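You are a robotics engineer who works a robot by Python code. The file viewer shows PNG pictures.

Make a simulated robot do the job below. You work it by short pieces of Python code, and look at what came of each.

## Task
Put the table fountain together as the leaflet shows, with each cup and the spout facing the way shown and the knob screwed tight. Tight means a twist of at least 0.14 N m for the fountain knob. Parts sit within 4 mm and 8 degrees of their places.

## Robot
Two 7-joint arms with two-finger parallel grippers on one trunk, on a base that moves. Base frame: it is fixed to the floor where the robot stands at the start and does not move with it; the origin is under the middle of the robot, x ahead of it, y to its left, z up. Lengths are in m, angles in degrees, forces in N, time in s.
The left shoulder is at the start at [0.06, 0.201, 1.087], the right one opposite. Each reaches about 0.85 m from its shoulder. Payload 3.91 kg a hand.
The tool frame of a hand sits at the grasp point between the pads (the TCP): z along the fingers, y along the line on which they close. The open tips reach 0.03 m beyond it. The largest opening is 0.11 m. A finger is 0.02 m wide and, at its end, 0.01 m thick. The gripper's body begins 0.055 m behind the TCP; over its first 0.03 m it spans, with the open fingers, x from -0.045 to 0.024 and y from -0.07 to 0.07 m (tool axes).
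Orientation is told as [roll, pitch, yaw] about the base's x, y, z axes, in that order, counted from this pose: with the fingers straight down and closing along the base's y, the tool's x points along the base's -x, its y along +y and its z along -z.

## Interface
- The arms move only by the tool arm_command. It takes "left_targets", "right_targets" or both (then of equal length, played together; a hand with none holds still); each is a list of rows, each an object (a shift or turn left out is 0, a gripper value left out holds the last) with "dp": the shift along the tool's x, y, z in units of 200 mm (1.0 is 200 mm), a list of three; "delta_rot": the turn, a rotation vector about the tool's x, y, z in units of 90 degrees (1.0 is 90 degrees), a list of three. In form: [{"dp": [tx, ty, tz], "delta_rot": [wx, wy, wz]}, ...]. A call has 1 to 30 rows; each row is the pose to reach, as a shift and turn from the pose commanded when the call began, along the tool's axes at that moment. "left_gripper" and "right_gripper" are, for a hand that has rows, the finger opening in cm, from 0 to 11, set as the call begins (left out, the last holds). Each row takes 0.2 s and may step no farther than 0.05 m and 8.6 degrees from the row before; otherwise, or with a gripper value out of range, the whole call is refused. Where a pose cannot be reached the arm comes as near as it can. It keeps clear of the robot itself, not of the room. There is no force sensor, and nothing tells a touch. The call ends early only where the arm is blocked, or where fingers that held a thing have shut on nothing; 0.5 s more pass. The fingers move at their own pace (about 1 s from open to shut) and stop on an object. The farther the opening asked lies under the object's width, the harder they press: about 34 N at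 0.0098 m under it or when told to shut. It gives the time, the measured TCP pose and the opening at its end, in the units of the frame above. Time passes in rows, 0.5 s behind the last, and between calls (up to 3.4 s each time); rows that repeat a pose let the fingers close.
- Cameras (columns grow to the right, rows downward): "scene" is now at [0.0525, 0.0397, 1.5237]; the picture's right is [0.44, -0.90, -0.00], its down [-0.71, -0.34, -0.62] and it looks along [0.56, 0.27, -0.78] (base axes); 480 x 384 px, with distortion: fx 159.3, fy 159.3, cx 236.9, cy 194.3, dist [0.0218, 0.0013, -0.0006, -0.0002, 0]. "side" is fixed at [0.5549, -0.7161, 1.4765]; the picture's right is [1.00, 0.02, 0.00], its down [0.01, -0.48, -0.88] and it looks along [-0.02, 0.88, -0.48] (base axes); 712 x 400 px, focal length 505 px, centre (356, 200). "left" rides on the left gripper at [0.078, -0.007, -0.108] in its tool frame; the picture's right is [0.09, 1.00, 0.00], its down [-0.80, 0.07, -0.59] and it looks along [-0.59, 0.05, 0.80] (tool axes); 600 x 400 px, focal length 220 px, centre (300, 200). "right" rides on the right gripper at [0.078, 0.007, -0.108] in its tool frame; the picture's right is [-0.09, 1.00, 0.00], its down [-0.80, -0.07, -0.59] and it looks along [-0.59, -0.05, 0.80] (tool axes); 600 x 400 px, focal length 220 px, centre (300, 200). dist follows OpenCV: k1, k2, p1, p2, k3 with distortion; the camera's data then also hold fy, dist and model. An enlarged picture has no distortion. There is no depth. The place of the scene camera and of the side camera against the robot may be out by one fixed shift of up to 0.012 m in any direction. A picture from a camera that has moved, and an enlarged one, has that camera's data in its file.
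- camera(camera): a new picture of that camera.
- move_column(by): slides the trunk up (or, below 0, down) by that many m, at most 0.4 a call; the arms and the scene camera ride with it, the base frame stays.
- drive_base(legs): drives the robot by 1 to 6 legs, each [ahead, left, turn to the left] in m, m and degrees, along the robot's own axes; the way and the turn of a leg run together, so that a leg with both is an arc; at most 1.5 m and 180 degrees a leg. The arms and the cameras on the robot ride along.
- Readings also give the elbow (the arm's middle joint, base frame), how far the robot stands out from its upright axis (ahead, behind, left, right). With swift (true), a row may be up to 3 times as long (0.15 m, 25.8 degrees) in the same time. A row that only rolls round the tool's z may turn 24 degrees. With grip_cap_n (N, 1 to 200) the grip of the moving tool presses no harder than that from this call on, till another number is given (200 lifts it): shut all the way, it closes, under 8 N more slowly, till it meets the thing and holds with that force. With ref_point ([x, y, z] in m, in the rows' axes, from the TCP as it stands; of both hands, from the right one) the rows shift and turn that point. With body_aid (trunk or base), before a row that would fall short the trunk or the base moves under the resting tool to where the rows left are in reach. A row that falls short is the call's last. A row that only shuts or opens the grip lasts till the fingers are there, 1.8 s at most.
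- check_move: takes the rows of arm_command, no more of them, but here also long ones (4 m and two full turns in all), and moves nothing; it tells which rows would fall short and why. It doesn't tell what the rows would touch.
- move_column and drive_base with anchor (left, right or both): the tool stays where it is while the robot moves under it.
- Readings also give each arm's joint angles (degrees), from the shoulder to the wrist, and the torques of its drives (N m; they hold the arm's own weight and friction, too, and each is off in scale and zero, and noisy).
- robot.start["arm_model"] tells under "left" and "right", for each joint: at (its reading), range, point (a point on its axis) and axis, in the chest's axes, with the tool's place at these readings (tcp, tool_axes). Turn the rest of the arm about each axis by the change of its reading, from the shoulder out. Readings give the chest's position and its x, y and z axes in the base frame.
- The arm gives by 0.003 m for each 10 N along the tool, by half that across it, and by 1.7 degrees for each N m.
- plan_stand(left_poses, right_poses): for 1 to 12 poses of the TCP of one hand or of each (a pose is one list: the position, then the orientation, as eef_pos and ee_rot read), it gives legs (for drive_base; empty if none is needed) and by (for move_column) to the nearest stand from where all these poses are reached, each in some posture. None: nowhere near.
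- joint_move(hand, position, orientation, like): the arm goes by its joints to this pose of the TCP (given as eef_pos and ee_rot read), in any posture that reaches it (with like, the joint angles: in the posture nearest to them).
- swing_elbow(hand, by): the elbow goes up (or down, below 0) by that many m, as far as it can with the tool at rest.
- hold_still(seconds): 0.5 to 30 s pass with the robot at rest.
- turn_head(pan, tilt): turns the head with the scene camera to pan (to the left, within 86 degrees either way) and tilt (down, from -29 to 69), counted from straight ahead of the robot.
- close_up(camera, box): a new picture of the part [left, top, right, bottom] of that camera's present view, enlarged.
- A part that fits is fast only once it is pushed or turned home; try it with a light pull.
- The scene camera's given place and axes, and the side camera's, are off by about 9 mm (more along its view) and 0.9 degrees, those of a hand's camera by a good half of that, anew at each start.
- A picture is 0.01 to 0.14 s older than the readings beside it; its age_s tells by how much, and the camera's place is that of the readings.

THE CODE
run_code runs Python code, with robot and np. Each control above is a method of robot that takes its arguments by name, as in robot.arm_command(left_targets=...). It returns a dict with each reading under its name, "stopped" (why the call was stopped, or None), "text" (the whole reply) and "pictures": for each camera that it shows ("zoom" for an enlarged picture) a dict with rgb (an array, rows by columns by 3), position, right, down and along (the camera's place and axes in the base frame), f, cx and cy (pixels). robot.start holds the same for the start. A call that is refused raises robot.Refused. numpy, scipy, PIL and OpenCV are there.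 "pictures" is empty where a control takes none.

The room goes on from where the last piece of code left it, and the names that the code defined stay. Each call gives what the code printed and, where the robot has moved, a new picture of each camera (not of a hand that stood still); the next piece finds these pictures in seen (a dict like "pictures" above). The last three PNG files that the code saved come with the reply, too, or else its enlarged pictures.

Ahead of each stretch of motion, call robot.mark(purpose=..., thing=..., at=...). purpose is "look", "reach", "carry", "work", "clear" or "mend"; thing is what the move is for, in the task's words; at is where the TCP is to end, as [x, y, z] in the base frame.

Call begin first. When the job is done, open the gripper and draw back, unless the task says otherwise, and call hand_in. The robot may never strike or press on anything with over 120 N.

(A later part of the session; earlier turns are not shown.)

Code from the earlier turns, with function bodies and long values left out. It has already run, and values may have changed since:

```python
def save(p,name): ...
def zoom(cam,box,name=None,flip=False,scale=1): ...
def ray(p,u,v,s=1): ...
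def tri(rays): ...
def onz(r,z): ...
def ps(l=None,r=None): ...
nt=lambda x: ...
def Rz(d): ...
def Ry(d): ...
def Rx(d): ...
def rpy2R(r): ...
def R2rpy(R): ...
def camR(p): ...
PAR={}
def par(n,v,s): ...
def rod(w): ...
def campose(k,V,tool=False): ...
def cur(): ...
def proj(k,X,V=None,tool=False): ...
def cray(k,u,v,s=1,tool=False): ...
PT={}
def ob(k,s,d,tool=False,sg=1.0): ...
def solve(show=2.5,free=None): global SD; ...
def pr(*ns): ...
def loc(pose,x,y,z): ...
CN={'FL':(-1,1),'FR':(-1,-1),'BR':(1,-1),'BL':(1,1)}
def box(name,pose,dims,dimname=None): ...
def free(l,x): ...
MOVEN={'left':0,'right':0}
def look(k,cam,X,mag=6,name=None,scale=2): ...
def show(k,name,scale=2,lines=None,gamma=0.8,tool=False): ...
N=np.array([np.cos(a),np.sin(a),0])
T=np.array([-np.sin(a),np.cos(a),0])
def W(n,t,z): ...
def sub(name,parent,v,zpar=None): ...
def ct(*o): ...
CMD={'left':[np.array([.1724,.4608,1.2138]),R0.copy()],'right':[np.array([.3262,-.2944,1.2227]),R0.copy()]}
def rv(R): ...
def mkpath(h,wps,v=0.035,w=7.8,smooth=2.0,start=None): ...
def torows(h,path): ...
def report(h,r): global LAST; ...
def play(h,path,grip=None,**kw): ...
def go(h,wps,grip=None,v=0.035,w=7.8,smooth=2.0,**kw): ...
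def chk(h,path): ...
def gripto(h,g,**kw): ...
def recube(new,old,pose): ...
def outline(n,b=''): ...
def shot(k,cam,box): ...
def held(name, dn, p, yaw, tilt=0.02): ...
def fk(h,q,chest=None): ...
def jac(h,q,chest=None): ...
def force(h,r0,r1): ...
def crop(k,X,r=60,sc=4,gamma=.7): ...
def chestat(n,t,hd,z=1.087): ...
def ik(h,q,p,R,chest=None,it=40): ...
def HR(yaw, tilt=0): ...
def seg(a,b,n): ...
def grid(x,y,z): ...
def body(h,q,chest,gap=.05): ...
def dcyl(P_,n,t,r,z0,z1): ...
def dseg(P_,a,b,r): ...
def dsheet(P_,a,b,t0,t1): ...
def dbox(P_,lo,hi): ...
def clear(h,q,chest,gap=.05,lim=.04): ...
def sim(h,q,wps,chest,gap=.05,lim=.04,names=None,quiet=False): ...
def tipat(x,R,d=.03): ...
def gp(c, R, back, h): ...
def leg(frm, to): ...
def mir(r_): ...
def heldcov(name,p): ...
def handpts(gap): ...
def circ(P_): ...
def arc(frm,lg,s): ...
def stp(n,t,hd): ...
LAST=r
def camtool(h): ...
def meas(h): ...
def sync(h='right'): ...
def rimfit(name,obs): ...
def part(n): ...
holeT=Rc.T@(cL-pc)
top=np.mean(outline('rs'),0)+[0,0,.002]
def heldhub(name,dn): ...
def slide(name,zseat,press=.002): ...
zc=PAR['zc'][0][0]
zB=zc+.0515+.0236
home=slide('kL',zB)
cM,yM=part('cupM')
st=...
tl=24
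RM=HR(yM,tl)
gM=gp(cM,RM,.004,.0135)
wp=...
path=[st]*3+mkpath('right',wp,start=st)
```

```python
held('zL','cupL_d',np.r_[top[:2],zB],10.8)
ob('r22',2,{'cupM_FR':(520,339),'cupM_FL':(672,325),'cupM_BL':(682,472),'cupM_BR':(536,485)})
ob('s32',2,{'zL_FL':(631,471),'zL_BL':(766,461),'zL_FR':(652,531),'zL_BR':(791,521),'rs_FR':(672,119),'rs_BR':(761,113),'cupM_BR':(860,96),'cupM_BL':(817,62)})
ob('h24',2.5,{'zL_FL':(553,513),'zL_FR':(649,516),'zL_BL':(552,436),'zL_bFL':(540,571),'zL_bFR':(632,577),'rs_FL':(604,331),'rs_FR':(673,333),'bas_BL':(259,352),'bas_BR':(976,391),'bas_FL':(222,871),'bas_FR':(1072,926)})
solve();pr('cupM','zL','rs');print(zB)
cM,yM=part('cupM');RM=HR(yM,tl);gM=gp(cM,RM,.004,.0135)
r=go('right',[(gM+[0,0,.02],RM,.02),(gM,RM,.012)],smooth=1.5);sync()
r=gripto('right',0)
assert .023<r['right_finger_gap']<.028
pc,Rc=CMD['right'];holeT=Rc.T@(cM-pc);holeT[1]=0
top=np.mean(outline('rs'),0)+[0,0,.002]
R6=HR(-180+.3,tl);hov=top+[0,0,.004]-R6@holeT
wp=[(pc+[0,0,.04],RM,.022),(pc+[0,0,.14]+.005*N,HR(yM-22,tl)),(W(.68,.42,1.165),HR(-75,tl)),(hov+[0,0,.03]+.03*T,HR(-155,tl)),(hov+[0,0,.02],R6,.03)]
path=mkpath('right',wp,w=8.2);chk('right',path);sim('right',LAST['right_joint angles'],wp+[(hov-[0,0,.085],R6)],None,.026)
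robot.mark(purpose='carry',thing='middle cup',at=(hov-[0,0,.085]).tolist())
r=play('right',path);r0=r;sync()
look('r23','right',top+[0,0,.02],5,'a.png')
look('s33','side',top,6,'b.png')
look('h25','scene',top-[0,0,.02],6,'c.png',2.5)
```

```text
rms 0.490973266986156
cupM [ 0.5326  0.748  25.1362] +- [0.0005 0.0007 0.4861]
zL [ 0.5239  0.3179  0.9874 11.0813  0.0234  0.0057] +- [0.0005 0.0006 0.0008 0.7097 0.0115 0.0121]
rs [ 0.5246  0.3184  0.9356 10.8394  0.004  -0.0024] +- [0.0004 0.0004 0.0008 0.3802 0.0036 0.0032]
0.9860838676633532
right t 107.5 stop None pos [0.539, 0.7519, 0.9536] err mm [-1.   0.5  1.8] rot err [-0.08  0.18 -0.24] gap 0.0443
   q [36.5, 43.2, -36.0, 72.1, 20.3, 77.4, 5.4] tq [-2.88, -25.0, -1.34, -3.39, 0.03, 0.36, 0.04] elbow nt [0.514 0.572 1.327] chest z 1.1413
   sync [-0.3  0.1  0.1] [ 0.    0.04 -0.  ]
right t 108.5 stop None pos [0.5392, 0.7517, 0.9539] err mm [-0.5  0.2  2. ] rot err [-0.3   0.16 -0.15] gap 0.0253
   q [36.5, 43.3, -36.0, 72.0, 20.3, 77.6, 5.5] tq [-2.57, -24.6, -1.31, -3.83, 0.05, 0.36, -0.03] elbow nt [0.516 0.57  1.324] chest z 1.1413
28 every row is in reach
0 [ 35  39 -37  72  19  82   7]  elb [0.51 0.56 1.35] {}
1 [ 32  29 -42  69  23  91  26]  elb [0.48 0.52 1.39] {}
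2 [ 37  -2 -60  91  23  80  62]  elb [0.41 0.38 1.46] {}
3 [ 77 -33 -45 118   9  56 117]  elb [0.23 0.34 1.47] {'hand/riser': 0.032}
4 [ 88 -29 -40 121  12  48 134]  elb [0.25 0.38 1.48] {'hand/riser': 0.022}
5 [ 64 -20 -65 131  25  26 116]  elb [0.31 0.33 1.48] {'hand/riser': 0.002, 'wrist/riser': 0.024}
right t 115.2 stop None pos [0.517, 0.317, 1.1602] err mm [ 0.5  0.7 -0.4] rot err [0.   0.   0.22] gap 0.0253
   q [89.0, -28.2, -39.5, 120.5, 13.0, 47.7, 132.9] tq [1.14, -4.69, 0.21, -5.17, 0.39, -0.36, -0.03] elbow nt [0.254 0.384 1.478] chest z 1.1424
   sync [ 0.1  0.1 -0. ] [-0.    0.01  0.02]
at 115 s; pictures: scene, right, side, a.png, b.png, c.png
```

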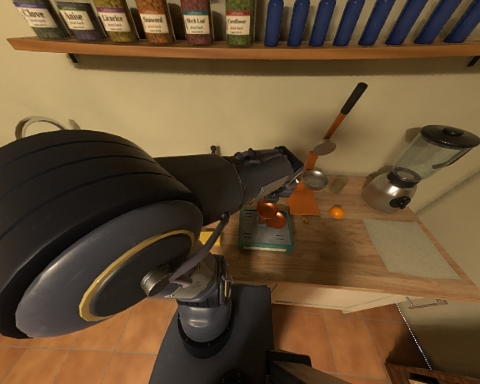

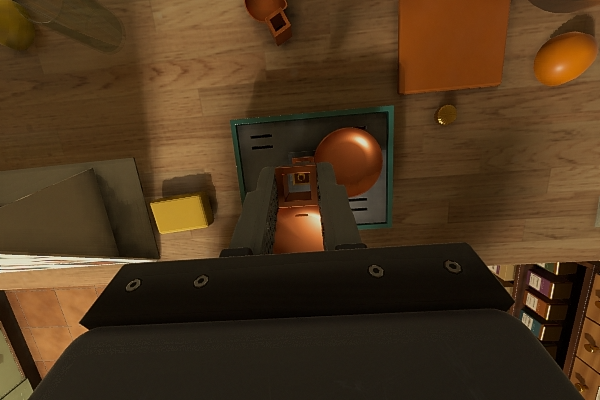

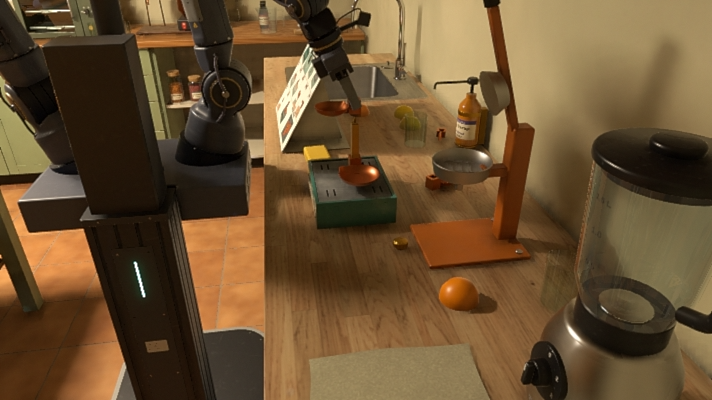

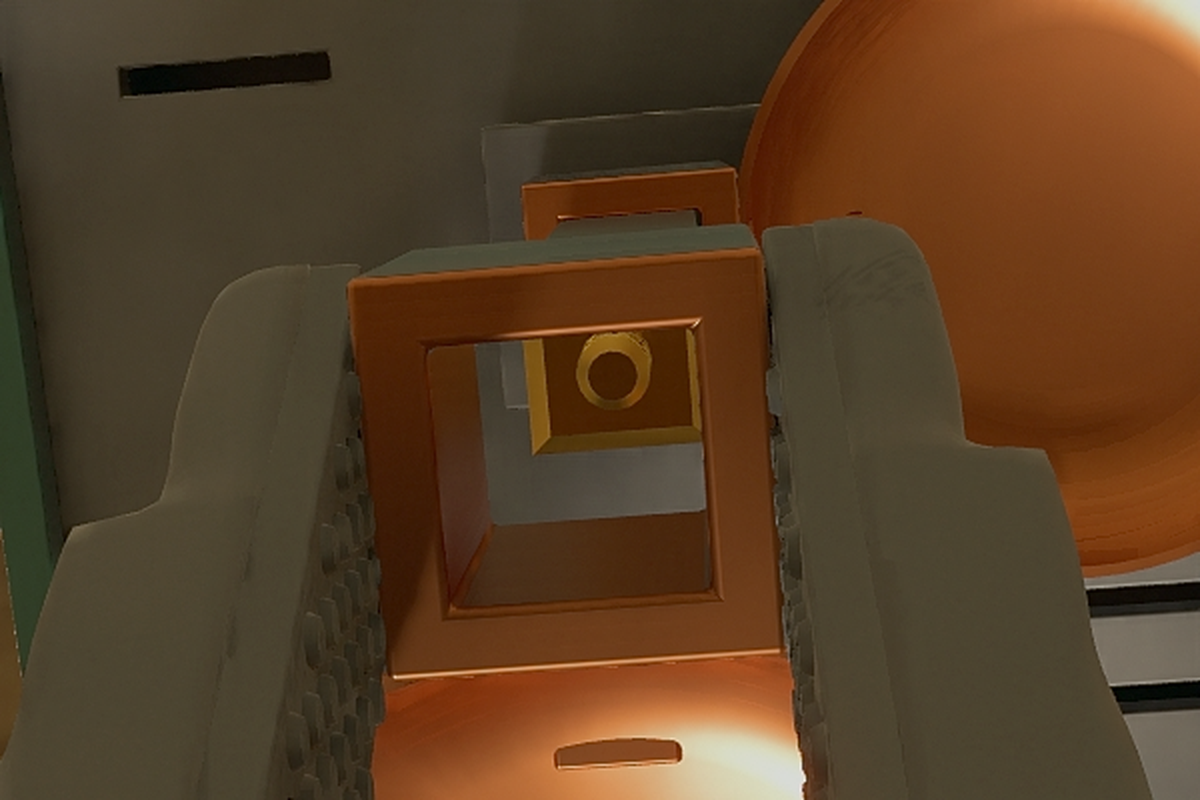

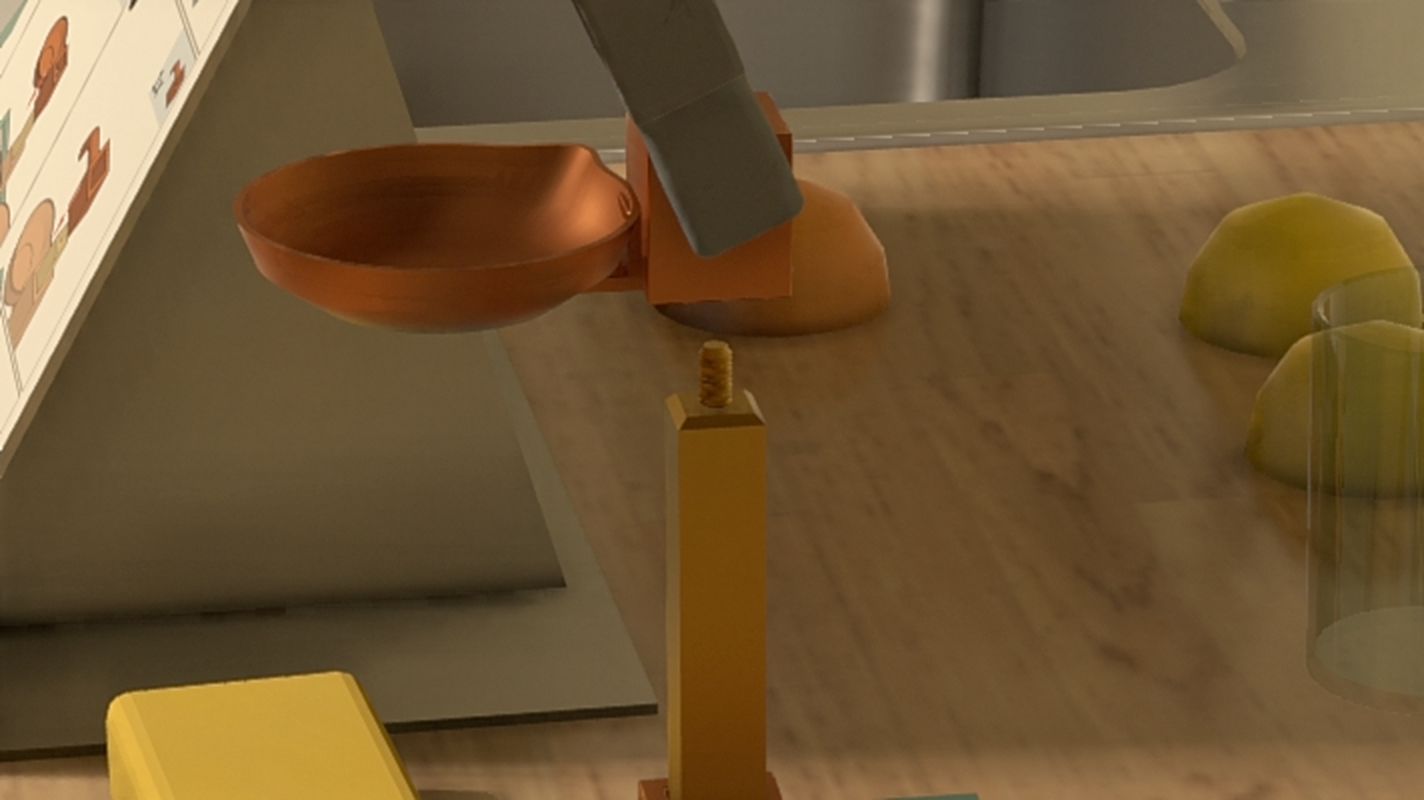

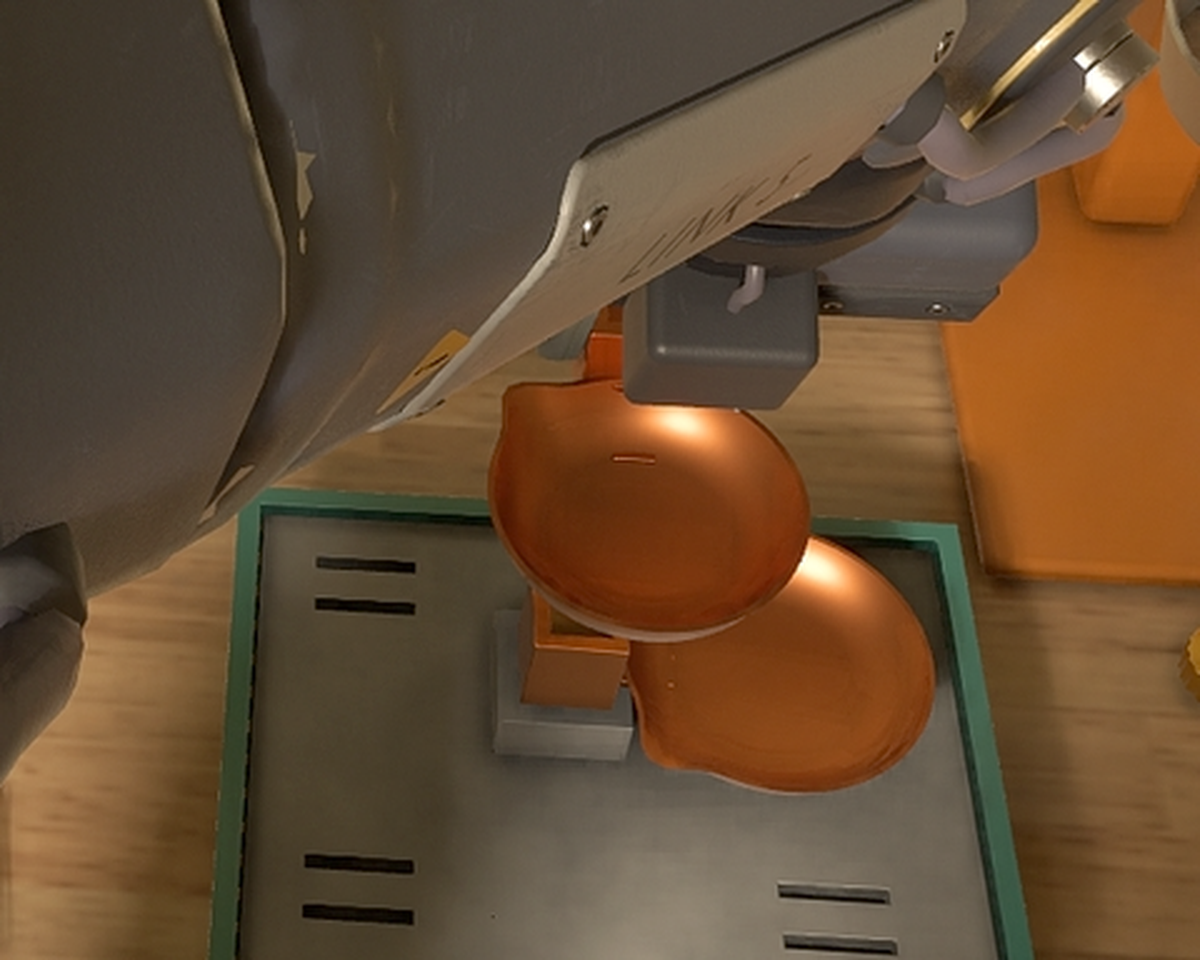

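```python
heldhub('kM','cupM_d');PAR['kM'][0][2]+=.02;PAR['kM'][1][2]+=.02
ob('r23',2,{'kM_BL':(346,280),'kM_BR':(762,247),'kM_FR':(785,653),'kM_FL':(386,683),'kM_iFL':(492,527),'kM_bBL':(414,250),'kM_bBR':(745,223),'rs_FL':(532,455),'zL_BL':(522,185),'zL_BR':(736,167)},sg=1.5)
ob('s33',2,{'kM_BR':(793,133),'kM_BL':(769,92),'kM_bFR':(648,305),'kM_bBR':(791,296),'rs_FR':(679,431),'rs_BR':(767,424),'rs_FL':(665,404)})
solve();pr('kM','rs','zL')
def slide(name,zseat,press=.002):
    v=PAR[name][0];tp=np.mean(outline('rs'),0)+[0,0,.002];off=v[:3]-tp;print('off',nt(off),'yaw',v[3]-PAR['rs'][0][3])
    assert np.abs(off[:2]).max()<.003
    pc,Rc=CMD['right'];Rn=rod([-v[4],-v[5],0])@Rz(PAR['rs'][0][3]-v[3])@Rc
    mouth=pc+Rc@holeT-off-Rn@holeT;home=mouth+[0,0,zseat-tp[2]];r0=LAST
    wp=([(mouth+[0,0,.005],Rn,.009)] if off[2]>.008 else [])+[(mouth+[0,0,.001],Rn,.003),(mouth-[0,0,.008],Rn,.005),(home+[0,0,.006],Rn,.014),(home-[0,0,press],Rn,.004)]
    r=go('right',wp,smooth=1.5);force('right',r0,r)
    print('above seat',r['right_eef_pos'][2]-home[2]);return home
home=slide('kM',np.mean(outline('zL'),0)[2])
look('s34','side',top-[0,0,.05],6,'b.png')
look('h26','scene',top-[0,0,.08],6,'c.png',2.5)
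```

```text
rms 0.5049518143067072
kM [ 0.5232  0.3187  1.1186 10.686  -0.0053  0.0034] +- [0.0003 0.0004 0.0007 0.2682 0.0048 0.0042]
rs [ 0.5247  0.3184  0.9354 10.9425  0.0036 -0.0023] +- [0.0004 0.0004 0.0008 0.3655 0.0034 0.0031]
zL [ 0.524   0.318   0.9873 11.0351  0.023   0.0057] +- [0.0005 0.0005 0.0007 0.5705 0.0114 0.012 ]
off [-0.0009  0.0011  0.0231] yaw -0.25654964054973206
right t 118.2 stop None pos [0.5186, 0.3145, 1.0581] err mm [ 1.  -0.8  1.9] rot err [-0.13 -0.2  -0.11] gap 0.0253
   q [64.3, -19.8, -65.1, 131.2, 26.6, 25.9, 114.9] tq [1.45, -1.98, -0.14, -3.0, 0.01, -0.23, -0.06] elbow nt [0.311 0.333 1.476] chest z 1.141
   force by hand (n,t,z) [  0.3  -1.4 -10.7]
above seat -0.00011665546659056503
at 118 s; pictures: scene, right, side, b.png, c.png
```

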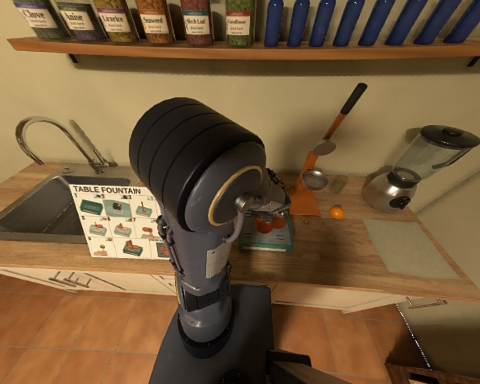

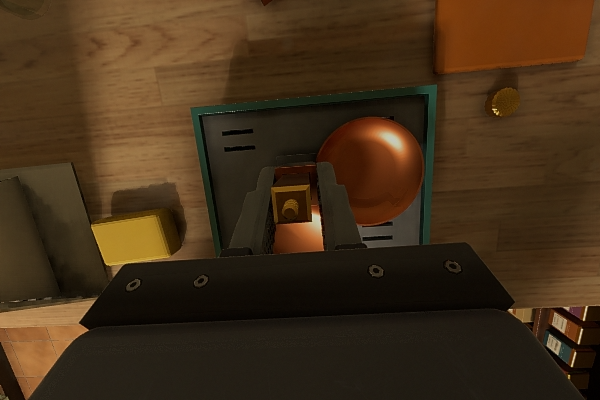

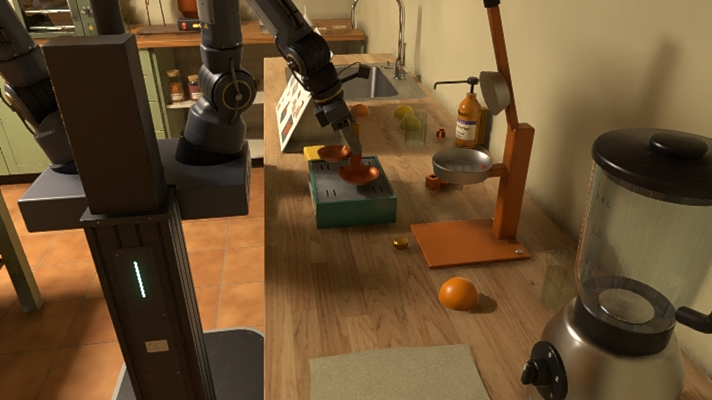

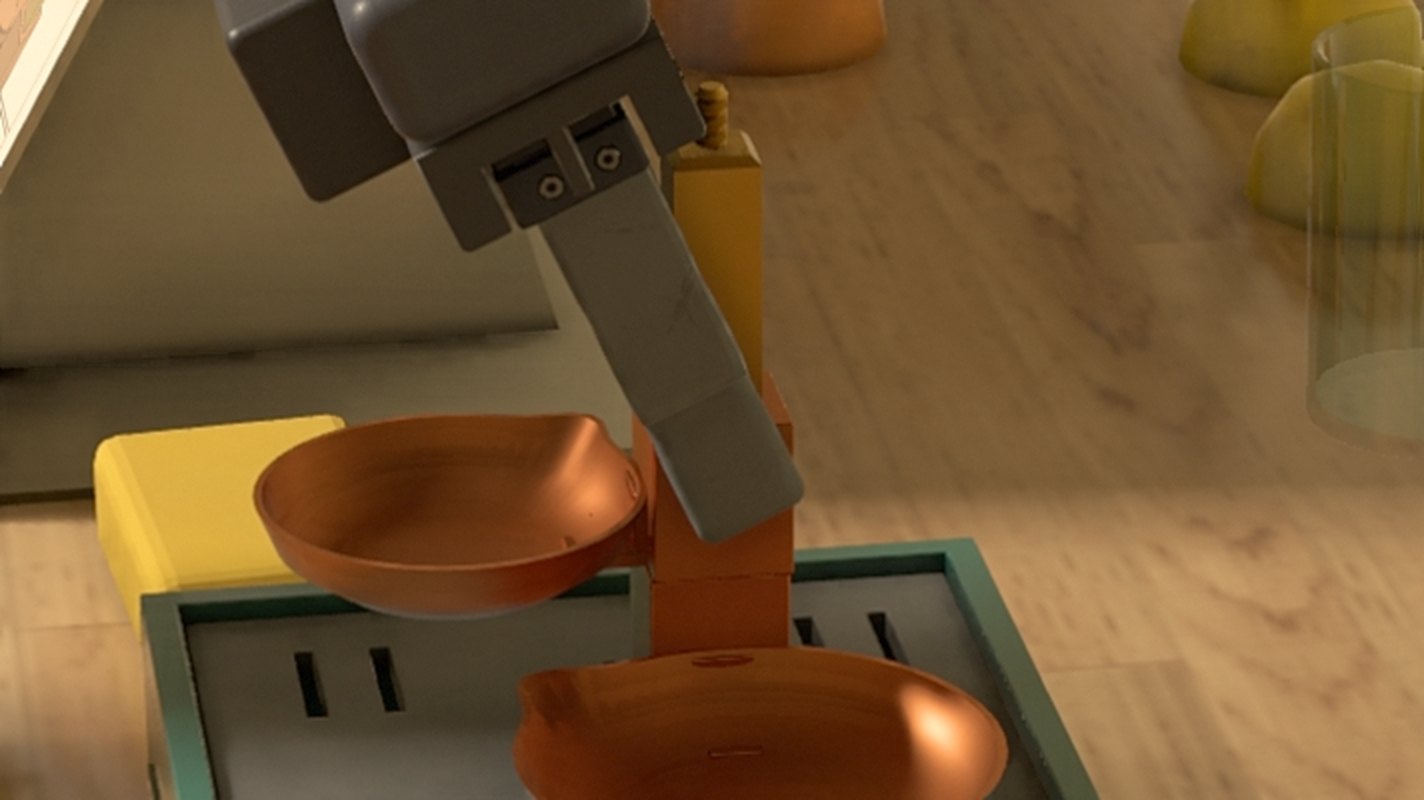

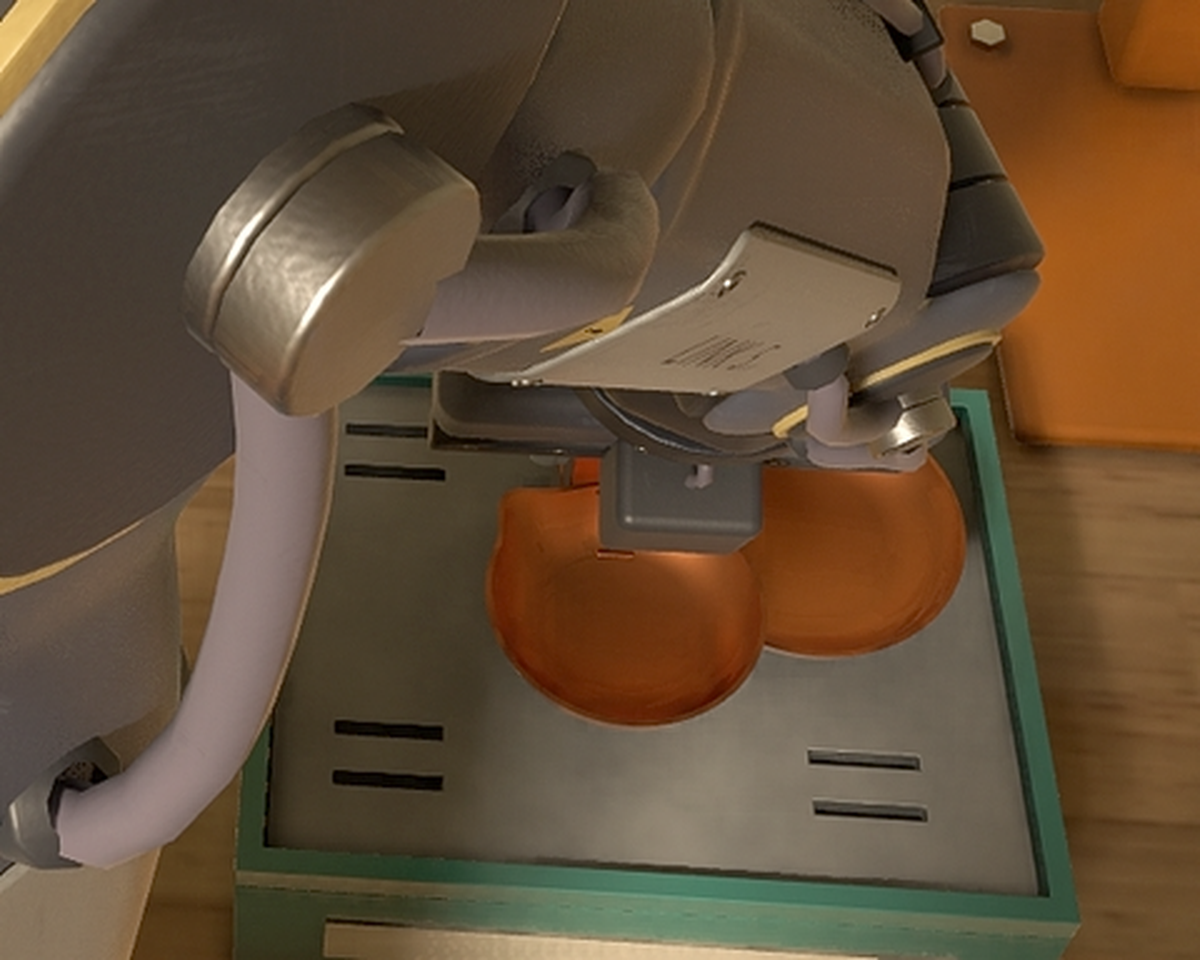

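```python
cS,yS=part('cupS');print(nt(cS),yS)
tl=27;RS=HR(yS-180,tl);gS=gp(cS,RS,.001,.0145)
st=(home.copy(),CMD['right'][1])
wp=[(home+[0,0,.03]-.003*N,None,.02),(home+[0,0,.105]-.003*N,HR(-177,25)),(W(.69,.226,1.16),HR(-163,26)),(gS+[0,0,.11],RS),(gS+[0,0,.04],RS,.025)]
path=[st]*3+mkpath('right',wp,start=st);chk('right',path)
q=sim('right',LAST['right_joint angles'],wp+[(gS,RS)],None,.044)
R7=HR(-90,tl);hv=gp(np.r_[top[:2],0],R7,.001,top[2]+.0185)
sim('right',q,[(gS+[0,0,.15],RS),(hv+[0,0,.03]+.06*N,HR(-110,tl)),(hv+[0,0,.025],R7),(hv-[0,0,.055],R7)],None,.026)
robot.mark(purpose='reach',thing='small cup',at=gS.tolist())
r=play('right',path,4.2);sync()
look('r24','right',cS+[0,0,.02],2.5);show('r24','a.png',2,[outline('cupS')])
look('s35','side',top-[0,0,.05],6,'b.png')
```

```text
[0.7673 0.2369 0.9109] 26.07186242165958
19 every row is in reach
0 [ 77 -22 -53 129  21  33 121]  elb [0.29 0.36 1.48] {'wrist/riser': 0.038, 'hand/riser': 0.009}
1 [ 88 -29 -41 120  14  48 129]  elb [0.25 0.38 1.48] {'hand/riser': 0.009}
2 [ 66  -9 -57 102  30  52 114]  elb [0.37 0.36 1.47] {'hand/riser': 0.032}
3 [ 75  21 -60  97  67  61  83]  elb [0.52 0.42 1.4 ] {}
4 [ 80  30 -54  99  79  57  73]  elb [0.56 0.41 1.36] {}
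5 [ 83  35 -50 100  85  56  67]  elb [0.58 0.41 1.34] {}
0 [ 72  17 -63  94  61  63  89]  elb [0.5  0.41 1.41] {}
1 [ 88  10 -62  91  46  94  44]  elb [0.47 0.39 1.43] {}
2 [ 90   8 -62  95  36  98  22]  elb [0.46 0.38 1.44] {'hand/riser': 0.028}
3 [ 93  17 -59 102  43  89  13]  elb [0.5  0.38 1.41] {'hand/riser': 0.001}
right t 122.9 stop None pos [0.6997, 0.3678, 0.9929] err mm [-0.3  0.4  0.8] rot err [-0.13  0.03  0.2 ] gap 0.0419
   q [81.4, 28.7, -51.7, 99.7, 77.4, 56.1, 72.6] tq [1.06, -21.2, -3.61, -2.82, 0.37, 0.17, 0.07] elbow nt [0.554 0.409 1.363] chest z 1.1418
   sync [-0.  -0.   0.1] [-0.01  0.    0.01]
at 123 s; pictures: scene, right, side, a.png, b.png
```

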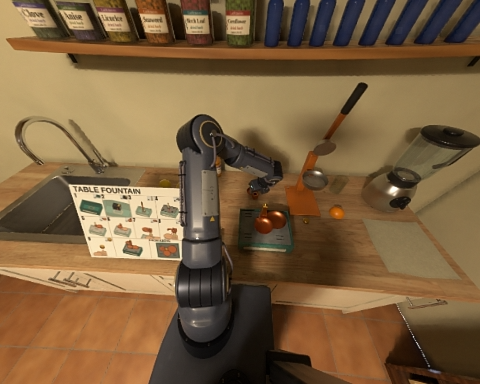

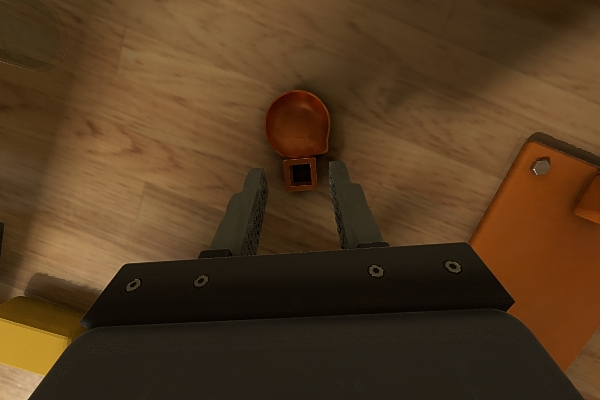

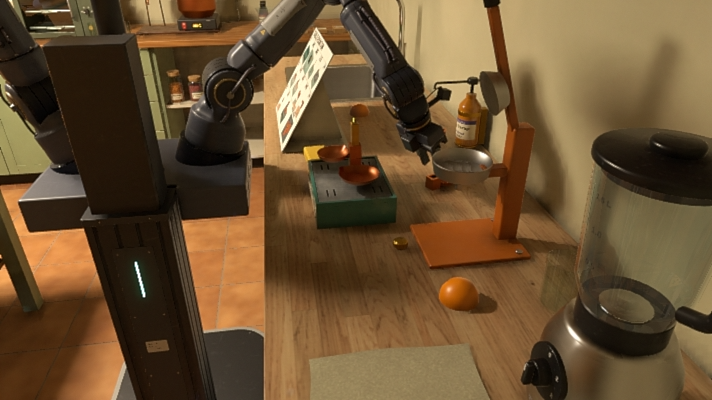

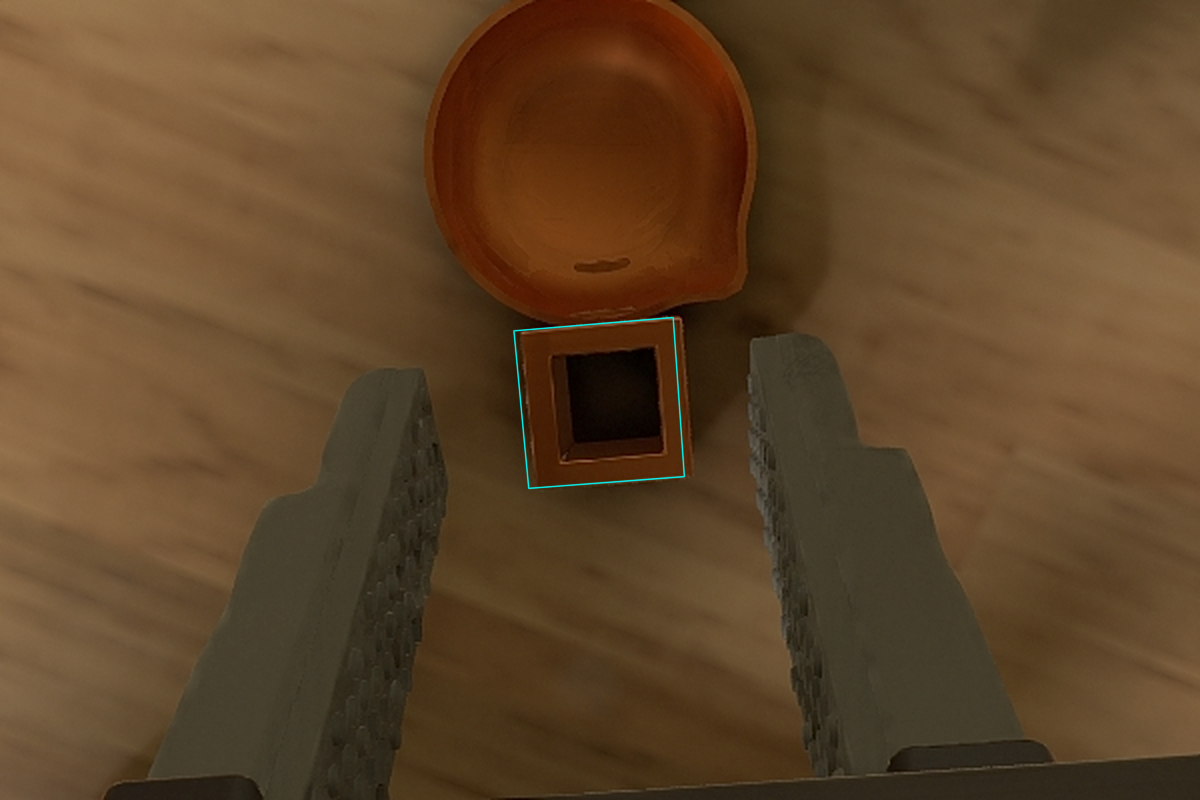

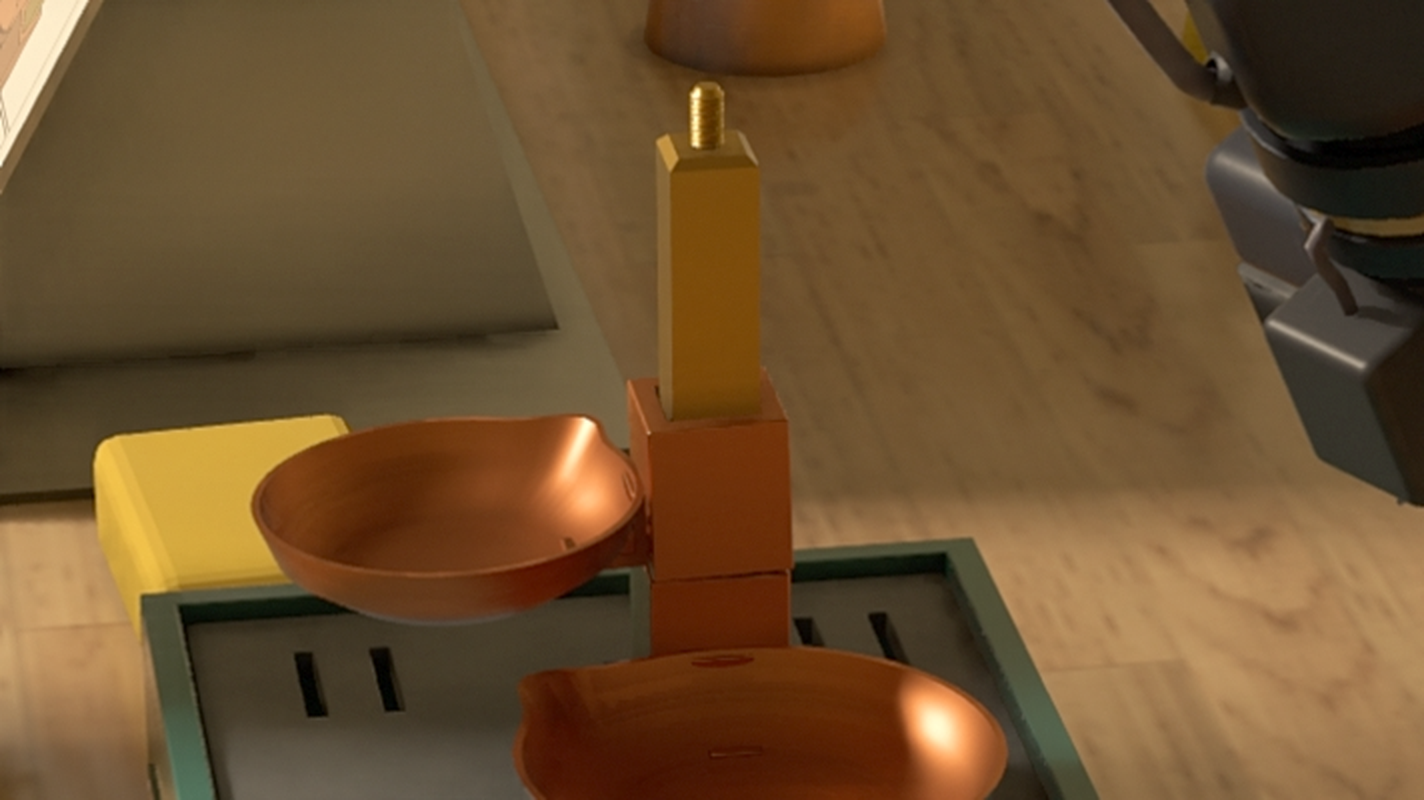

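```python
ob('r24',2,{'cupS_BL':(519,331),'cupS_BR':(683,316),'cupS_FR':(694,476),'cupS_FL':(533,489)})
solve(free=['cupS','n_right%d'%MOVEN['right']]);cS,yS=part('cupS')
RS=HR(yS-180,tl);gS=gp(cS,RS,.001,.0145)+RS[:,1]*.0005
r=go('right',[(gS,RS)],v=.014,smooth=1.5);sync()
r=gripto('right',0)
assert .023<r['right_finger_gap']<.028
pc,Rc=CMD['right'];holeT=Rc.T@(cS-pc);holeT[1]=0
top=np.mean(outline('rs'),0)+[0,0,.002]
R7=HR(-90+.4,tl);hov=top+[0,0,.005]-R7@holeT
wp=[(pc+[0,0,.04],RS,.02),(pc+[0,0,.17]-.01*N,HR(yS-180+15,tl)),(hov+[0,0,.035]+.07*N,HR(-108,tl)),(hov+[0,0,.028],R7,.03),(hov,R7,.011)]
path=mkpath('right',wp);chk('right',path);sim('right',LAST['right_joint angles'],wp,None,.026)
robot.mark(purpose='carry',thing='small cup',at=(hov-[0,0,.055]).tolist())
r=play('right',path);sync()
look('r25','right',top,5,'a.png')
look('s36','side',top,6,'b.png')
look('h27','scene',top-[0,0,.02],6,'c.png',2.5)
```

```text
rms 0.5084879716613341
right t 124.2 stop None pos [0.7008, 0.367, 0.9528] err mm [0.5 0.  0.7] rot err [-0.06  0.08  0.1 ] gap 0.0419
   q [84.0, 33.9, -48.1, 99.9, 83.7, 54.7, 67.3] tq [1.28, -22.27, -3.68, -2.84, 0.46, 0.11, -0.03] elbow nt [0.573 0.402 1.342] chest z 1.1418
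   sync [-0.   0.   0.1] [-0.01  0.01  0.01]
right t 125.4 stop None pos [0.7009, 0.3669, 0.9531] err mm [ 0.6 -0.1  0.9] rot err [-0.05  0.07  0.1 ] gap 0.0249
   q [84.1, 33.9, -48.1, 99.7, 83.6, 54.8, 67.5] tq [1.49, -21.14, -3.47, -2.64, 0.33, 0.02, 0.06] elbow nt [0.574 0.403 1.34 ] chest z 1.1419
17 every row is in reach
0 [ 81  29 -51 100  77  56  73]  elb [0.55 0.41 1.37] {}
1 [ 79  15 -58  90  57  73  77]  elb [0.5  0.4  1.42] {}
2 [ 91  10 -58  88  46  96  44]  elb [0.47 0.38 1.43] {}
3 [ 93   6 -58  95  35  98  23]  elb [0.45 0.38 1.44] {'hand/riser': 0.032}
4 [ 93   9 -58  98  37  94  20]  elb [0.47 0.38 1.44] {'hand/riser': 0.005}
right t 129.1 stop None pos [0.5259, 0.306, 1.1427] err mm [-0.8  0.6  1. ] rot err [-0.12  0.07 -0.03] gap 0.0249
   q [92.8, 9.3, -58.5, 97.8, 36.4, 94.3, 19.9] tq [1.94, -15.59, -2.71, -4.11, 0.2, 0.4, 0.02] elbow nt [0.469 0.384 1.437] chest z 1.1416
   sync [-0.2  0.1  0.1] [-0.02  0.01 -0.02]
at 129 s; pictures: scene, right, side, a.png, b.png, c.png
```

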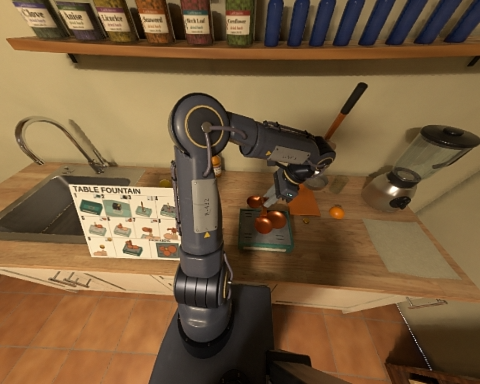

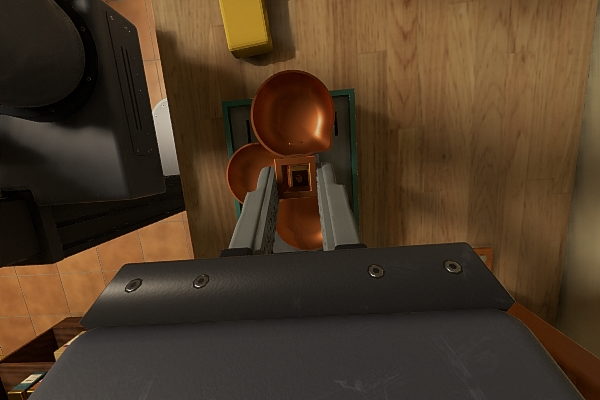

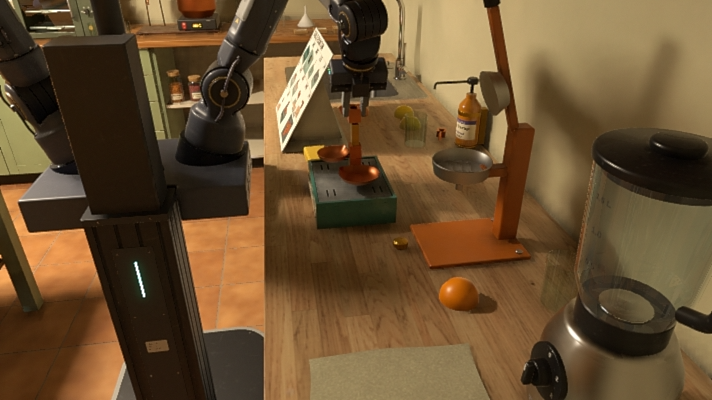

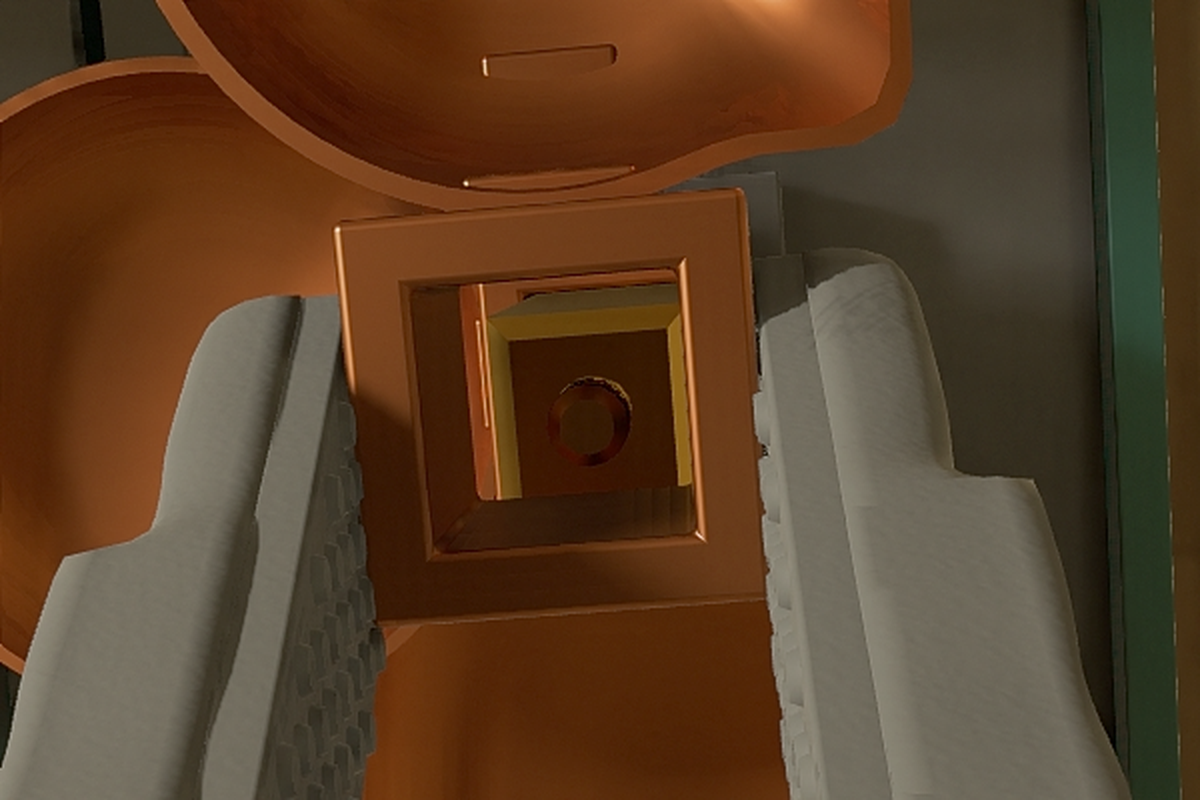

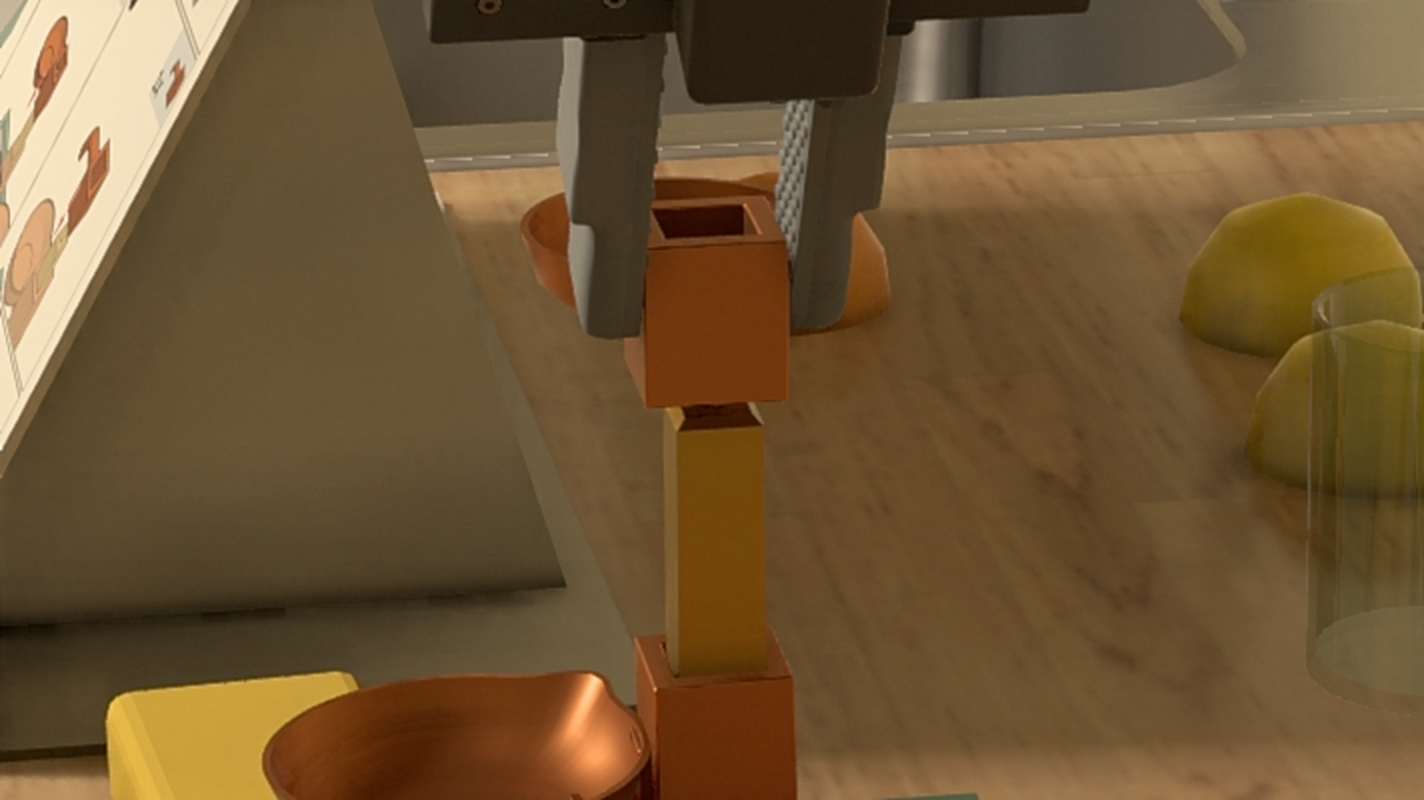

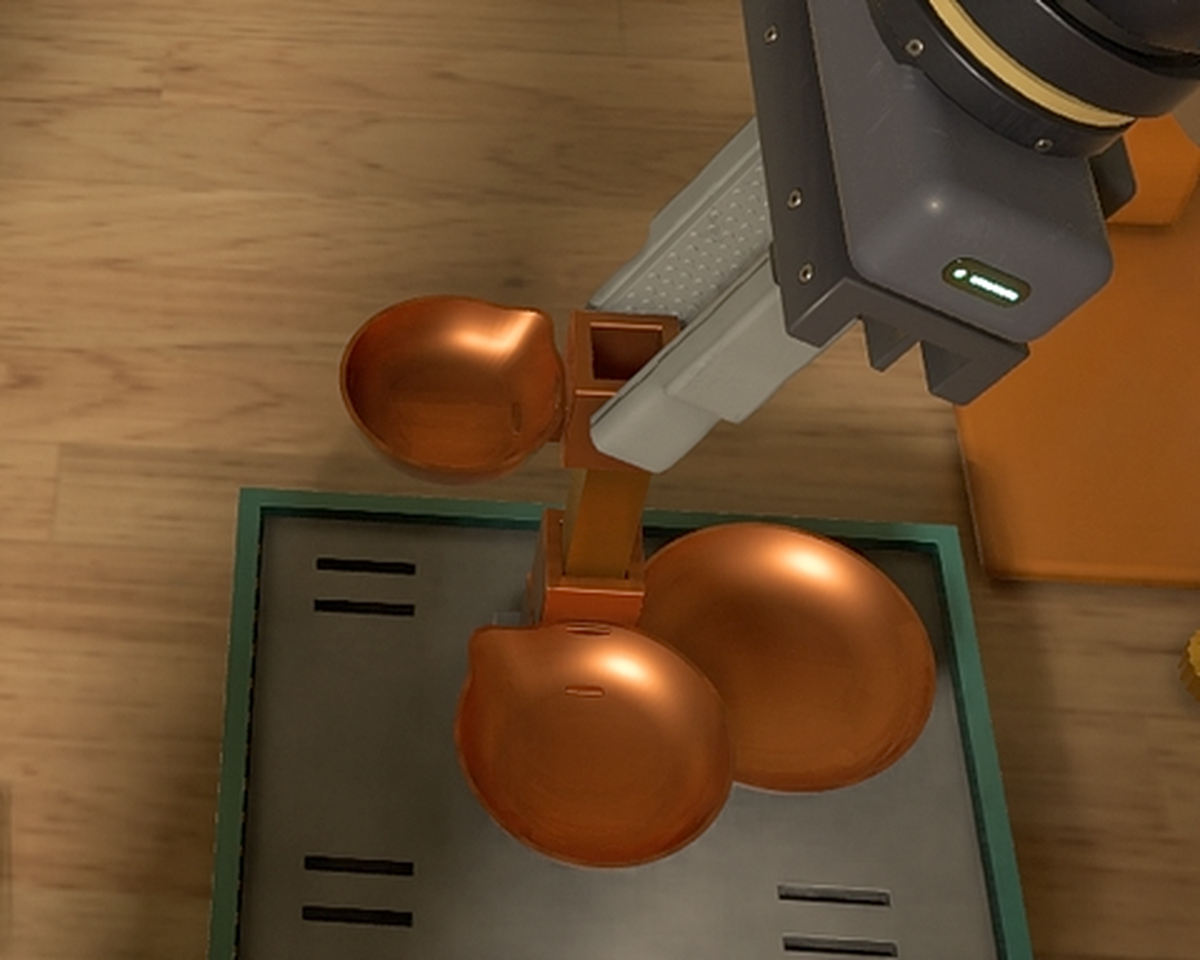

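```python
def newriser(n,old):
    v=PAR[old][0];pt=held(n,'rv_d',v[:3],v[3]);PAR[n][2][:]=[.0004,.0004,.0003,1.5,.01,.01];PAR[n][0][:]=v;PAR[n][1][:]=v
    if 'cham' not in PAR: par('cham',[.0122,.160,.171],.001)
    for c,(i,j) in CN.items(): PT[f'{n}_t{c}']=lambda V,i=i,j=j:pt(V,i*V['cham'][0]/2,j*V['cham'][0]/2,V['cham'][1])
    PT[n+'_stud']=lambda V:pt(V,0,0,V['cham'][2])
    global RIS;RIS=n
def slide(name,zseat,press=.002):
    v=PAR[name][0];tp=np.mean(outline(RIS),0)+[0,0,.002];off=v[:3]-tp;print('off',nt(off),'yaw',v[3]-PAR[RIS][0][3])
    assert np.abs(off[:2]).max()<.003
    pc,Rc=CMD['right'];Rn=rod([-v[4],-v[5],0])@Rz(PAR[RIS][0][3]-v[3])@Rc
    mouth=pc+Rc@holeT-off-Rn@holeT;home=mouth+[0,0,zseat-tp[2]];r0=LAST
    wp=([(mouth+[0,0,.005],Rn,.009)] if off[2]>.008 else [])+[(mouth+[0,0,.001],Rn,.003),(mouth-[0,0,.008],Rn,.005),(home+[0,0,.006],Rn,.012),(home-[0,0,press],Rn,.004)]
    r=go('right',wp,smooth=1.5);force('right',r0,r)
    print('above seat',r['right_eef_pos'][2]-home[2]);return home
newriser('r2s','rs');heldhub('kS','cupS_d');held('zM','cupM_d',np.mean(outline('zL'),0),11);PAR['zM'][2][:2]=.001
ob('r25',2,{'kS_FL':(331,222),'kS_BL':(745,186),'kS_BR':(768,599),'kS_FR':(376,628),'kS_iFR':(477,502),'r2s_FL':(487,317),'r2s_tFL':(510,341),'r2s_tBL':(667,328),'r2s_stud':(586,427)},sg=1.5)
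ob('s36',2,{'kS_BR':(789,240),'kS_BL':(768,196),'kS_bFR':(646,408),'kS_bBR':(788,400),'kS_bFL':(624,357),'r2s_FR':(677,431),'r2s_BR':(764,424),'zM_FL':(634,638),'zM_FR':(655,689),'zM_BR':(794,679)})
ob('h27',2.5,{'kS_BL':(574,310),'kS_BR':(680,316),'kS_FL':(574,392),'kS_bFL':(564,467),'zM_FL':(545,590),'zM_FR':(646,594),'zM_BL':(545,510),'bas_BL':(240,488),'bas_BR':(957,526)})
solve();pr('kS','r2s','zM','cham')
home=slide('kS',np.mean(outline('zM'),0)[2])
look('s37','side',top-[0,0,.04],6,'b.png')
look('h28','scene',top-[0,0,.06],6,'c.png',2.5)
```

```text
rms 0.5045724860273194
kS [ 0.5227  0.3189  1.0992 10.5923 -0.0005  0.0024] +- [0.0003 0.0005 0.0005 0.2884 0.0048 0.0045]
r2s [ 0.5247  0.3183  0.9355 10.5662  0.0112 -0.0039] +- [0.0004 0.0004 0.0003 0.7695 0.0037 0.0029]
zM [ 0.524   0.317   1.0162 10.7475 -0.0073 -0.008 ] +- [0.0005 0.0006 0.0006 0.8407 0.0136 0.0126]
cham [0.0122 0.16   0.1712] +- [0.0003 0.0009 0.0009]
off [-0.0009  0.0026  0.0036] yaw 0.026037702349555047
right t 131.3 stop None pos [0.5275, 0.3022, 1.089] err mm [-0.4 -0.9  2.7] rot err [ 0.16 -0.2  -0.12] gap 0.0249
   q [95.5, 16.4, -56.7, 101.8, 42.2, 89.0, 13.1] tq [1.91, -13.22, -2.27, -3.01, 0.04, -0.23, -0.02] elbow nt [0.503 0.373 1.416] chest z 1.1422
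   force by hand (n,t,z) [-0.2 -0.3 -6.7]
above seat 0.0006687920102197431
at 131 s; pictures: scene, right, side, b.png, c.png
```

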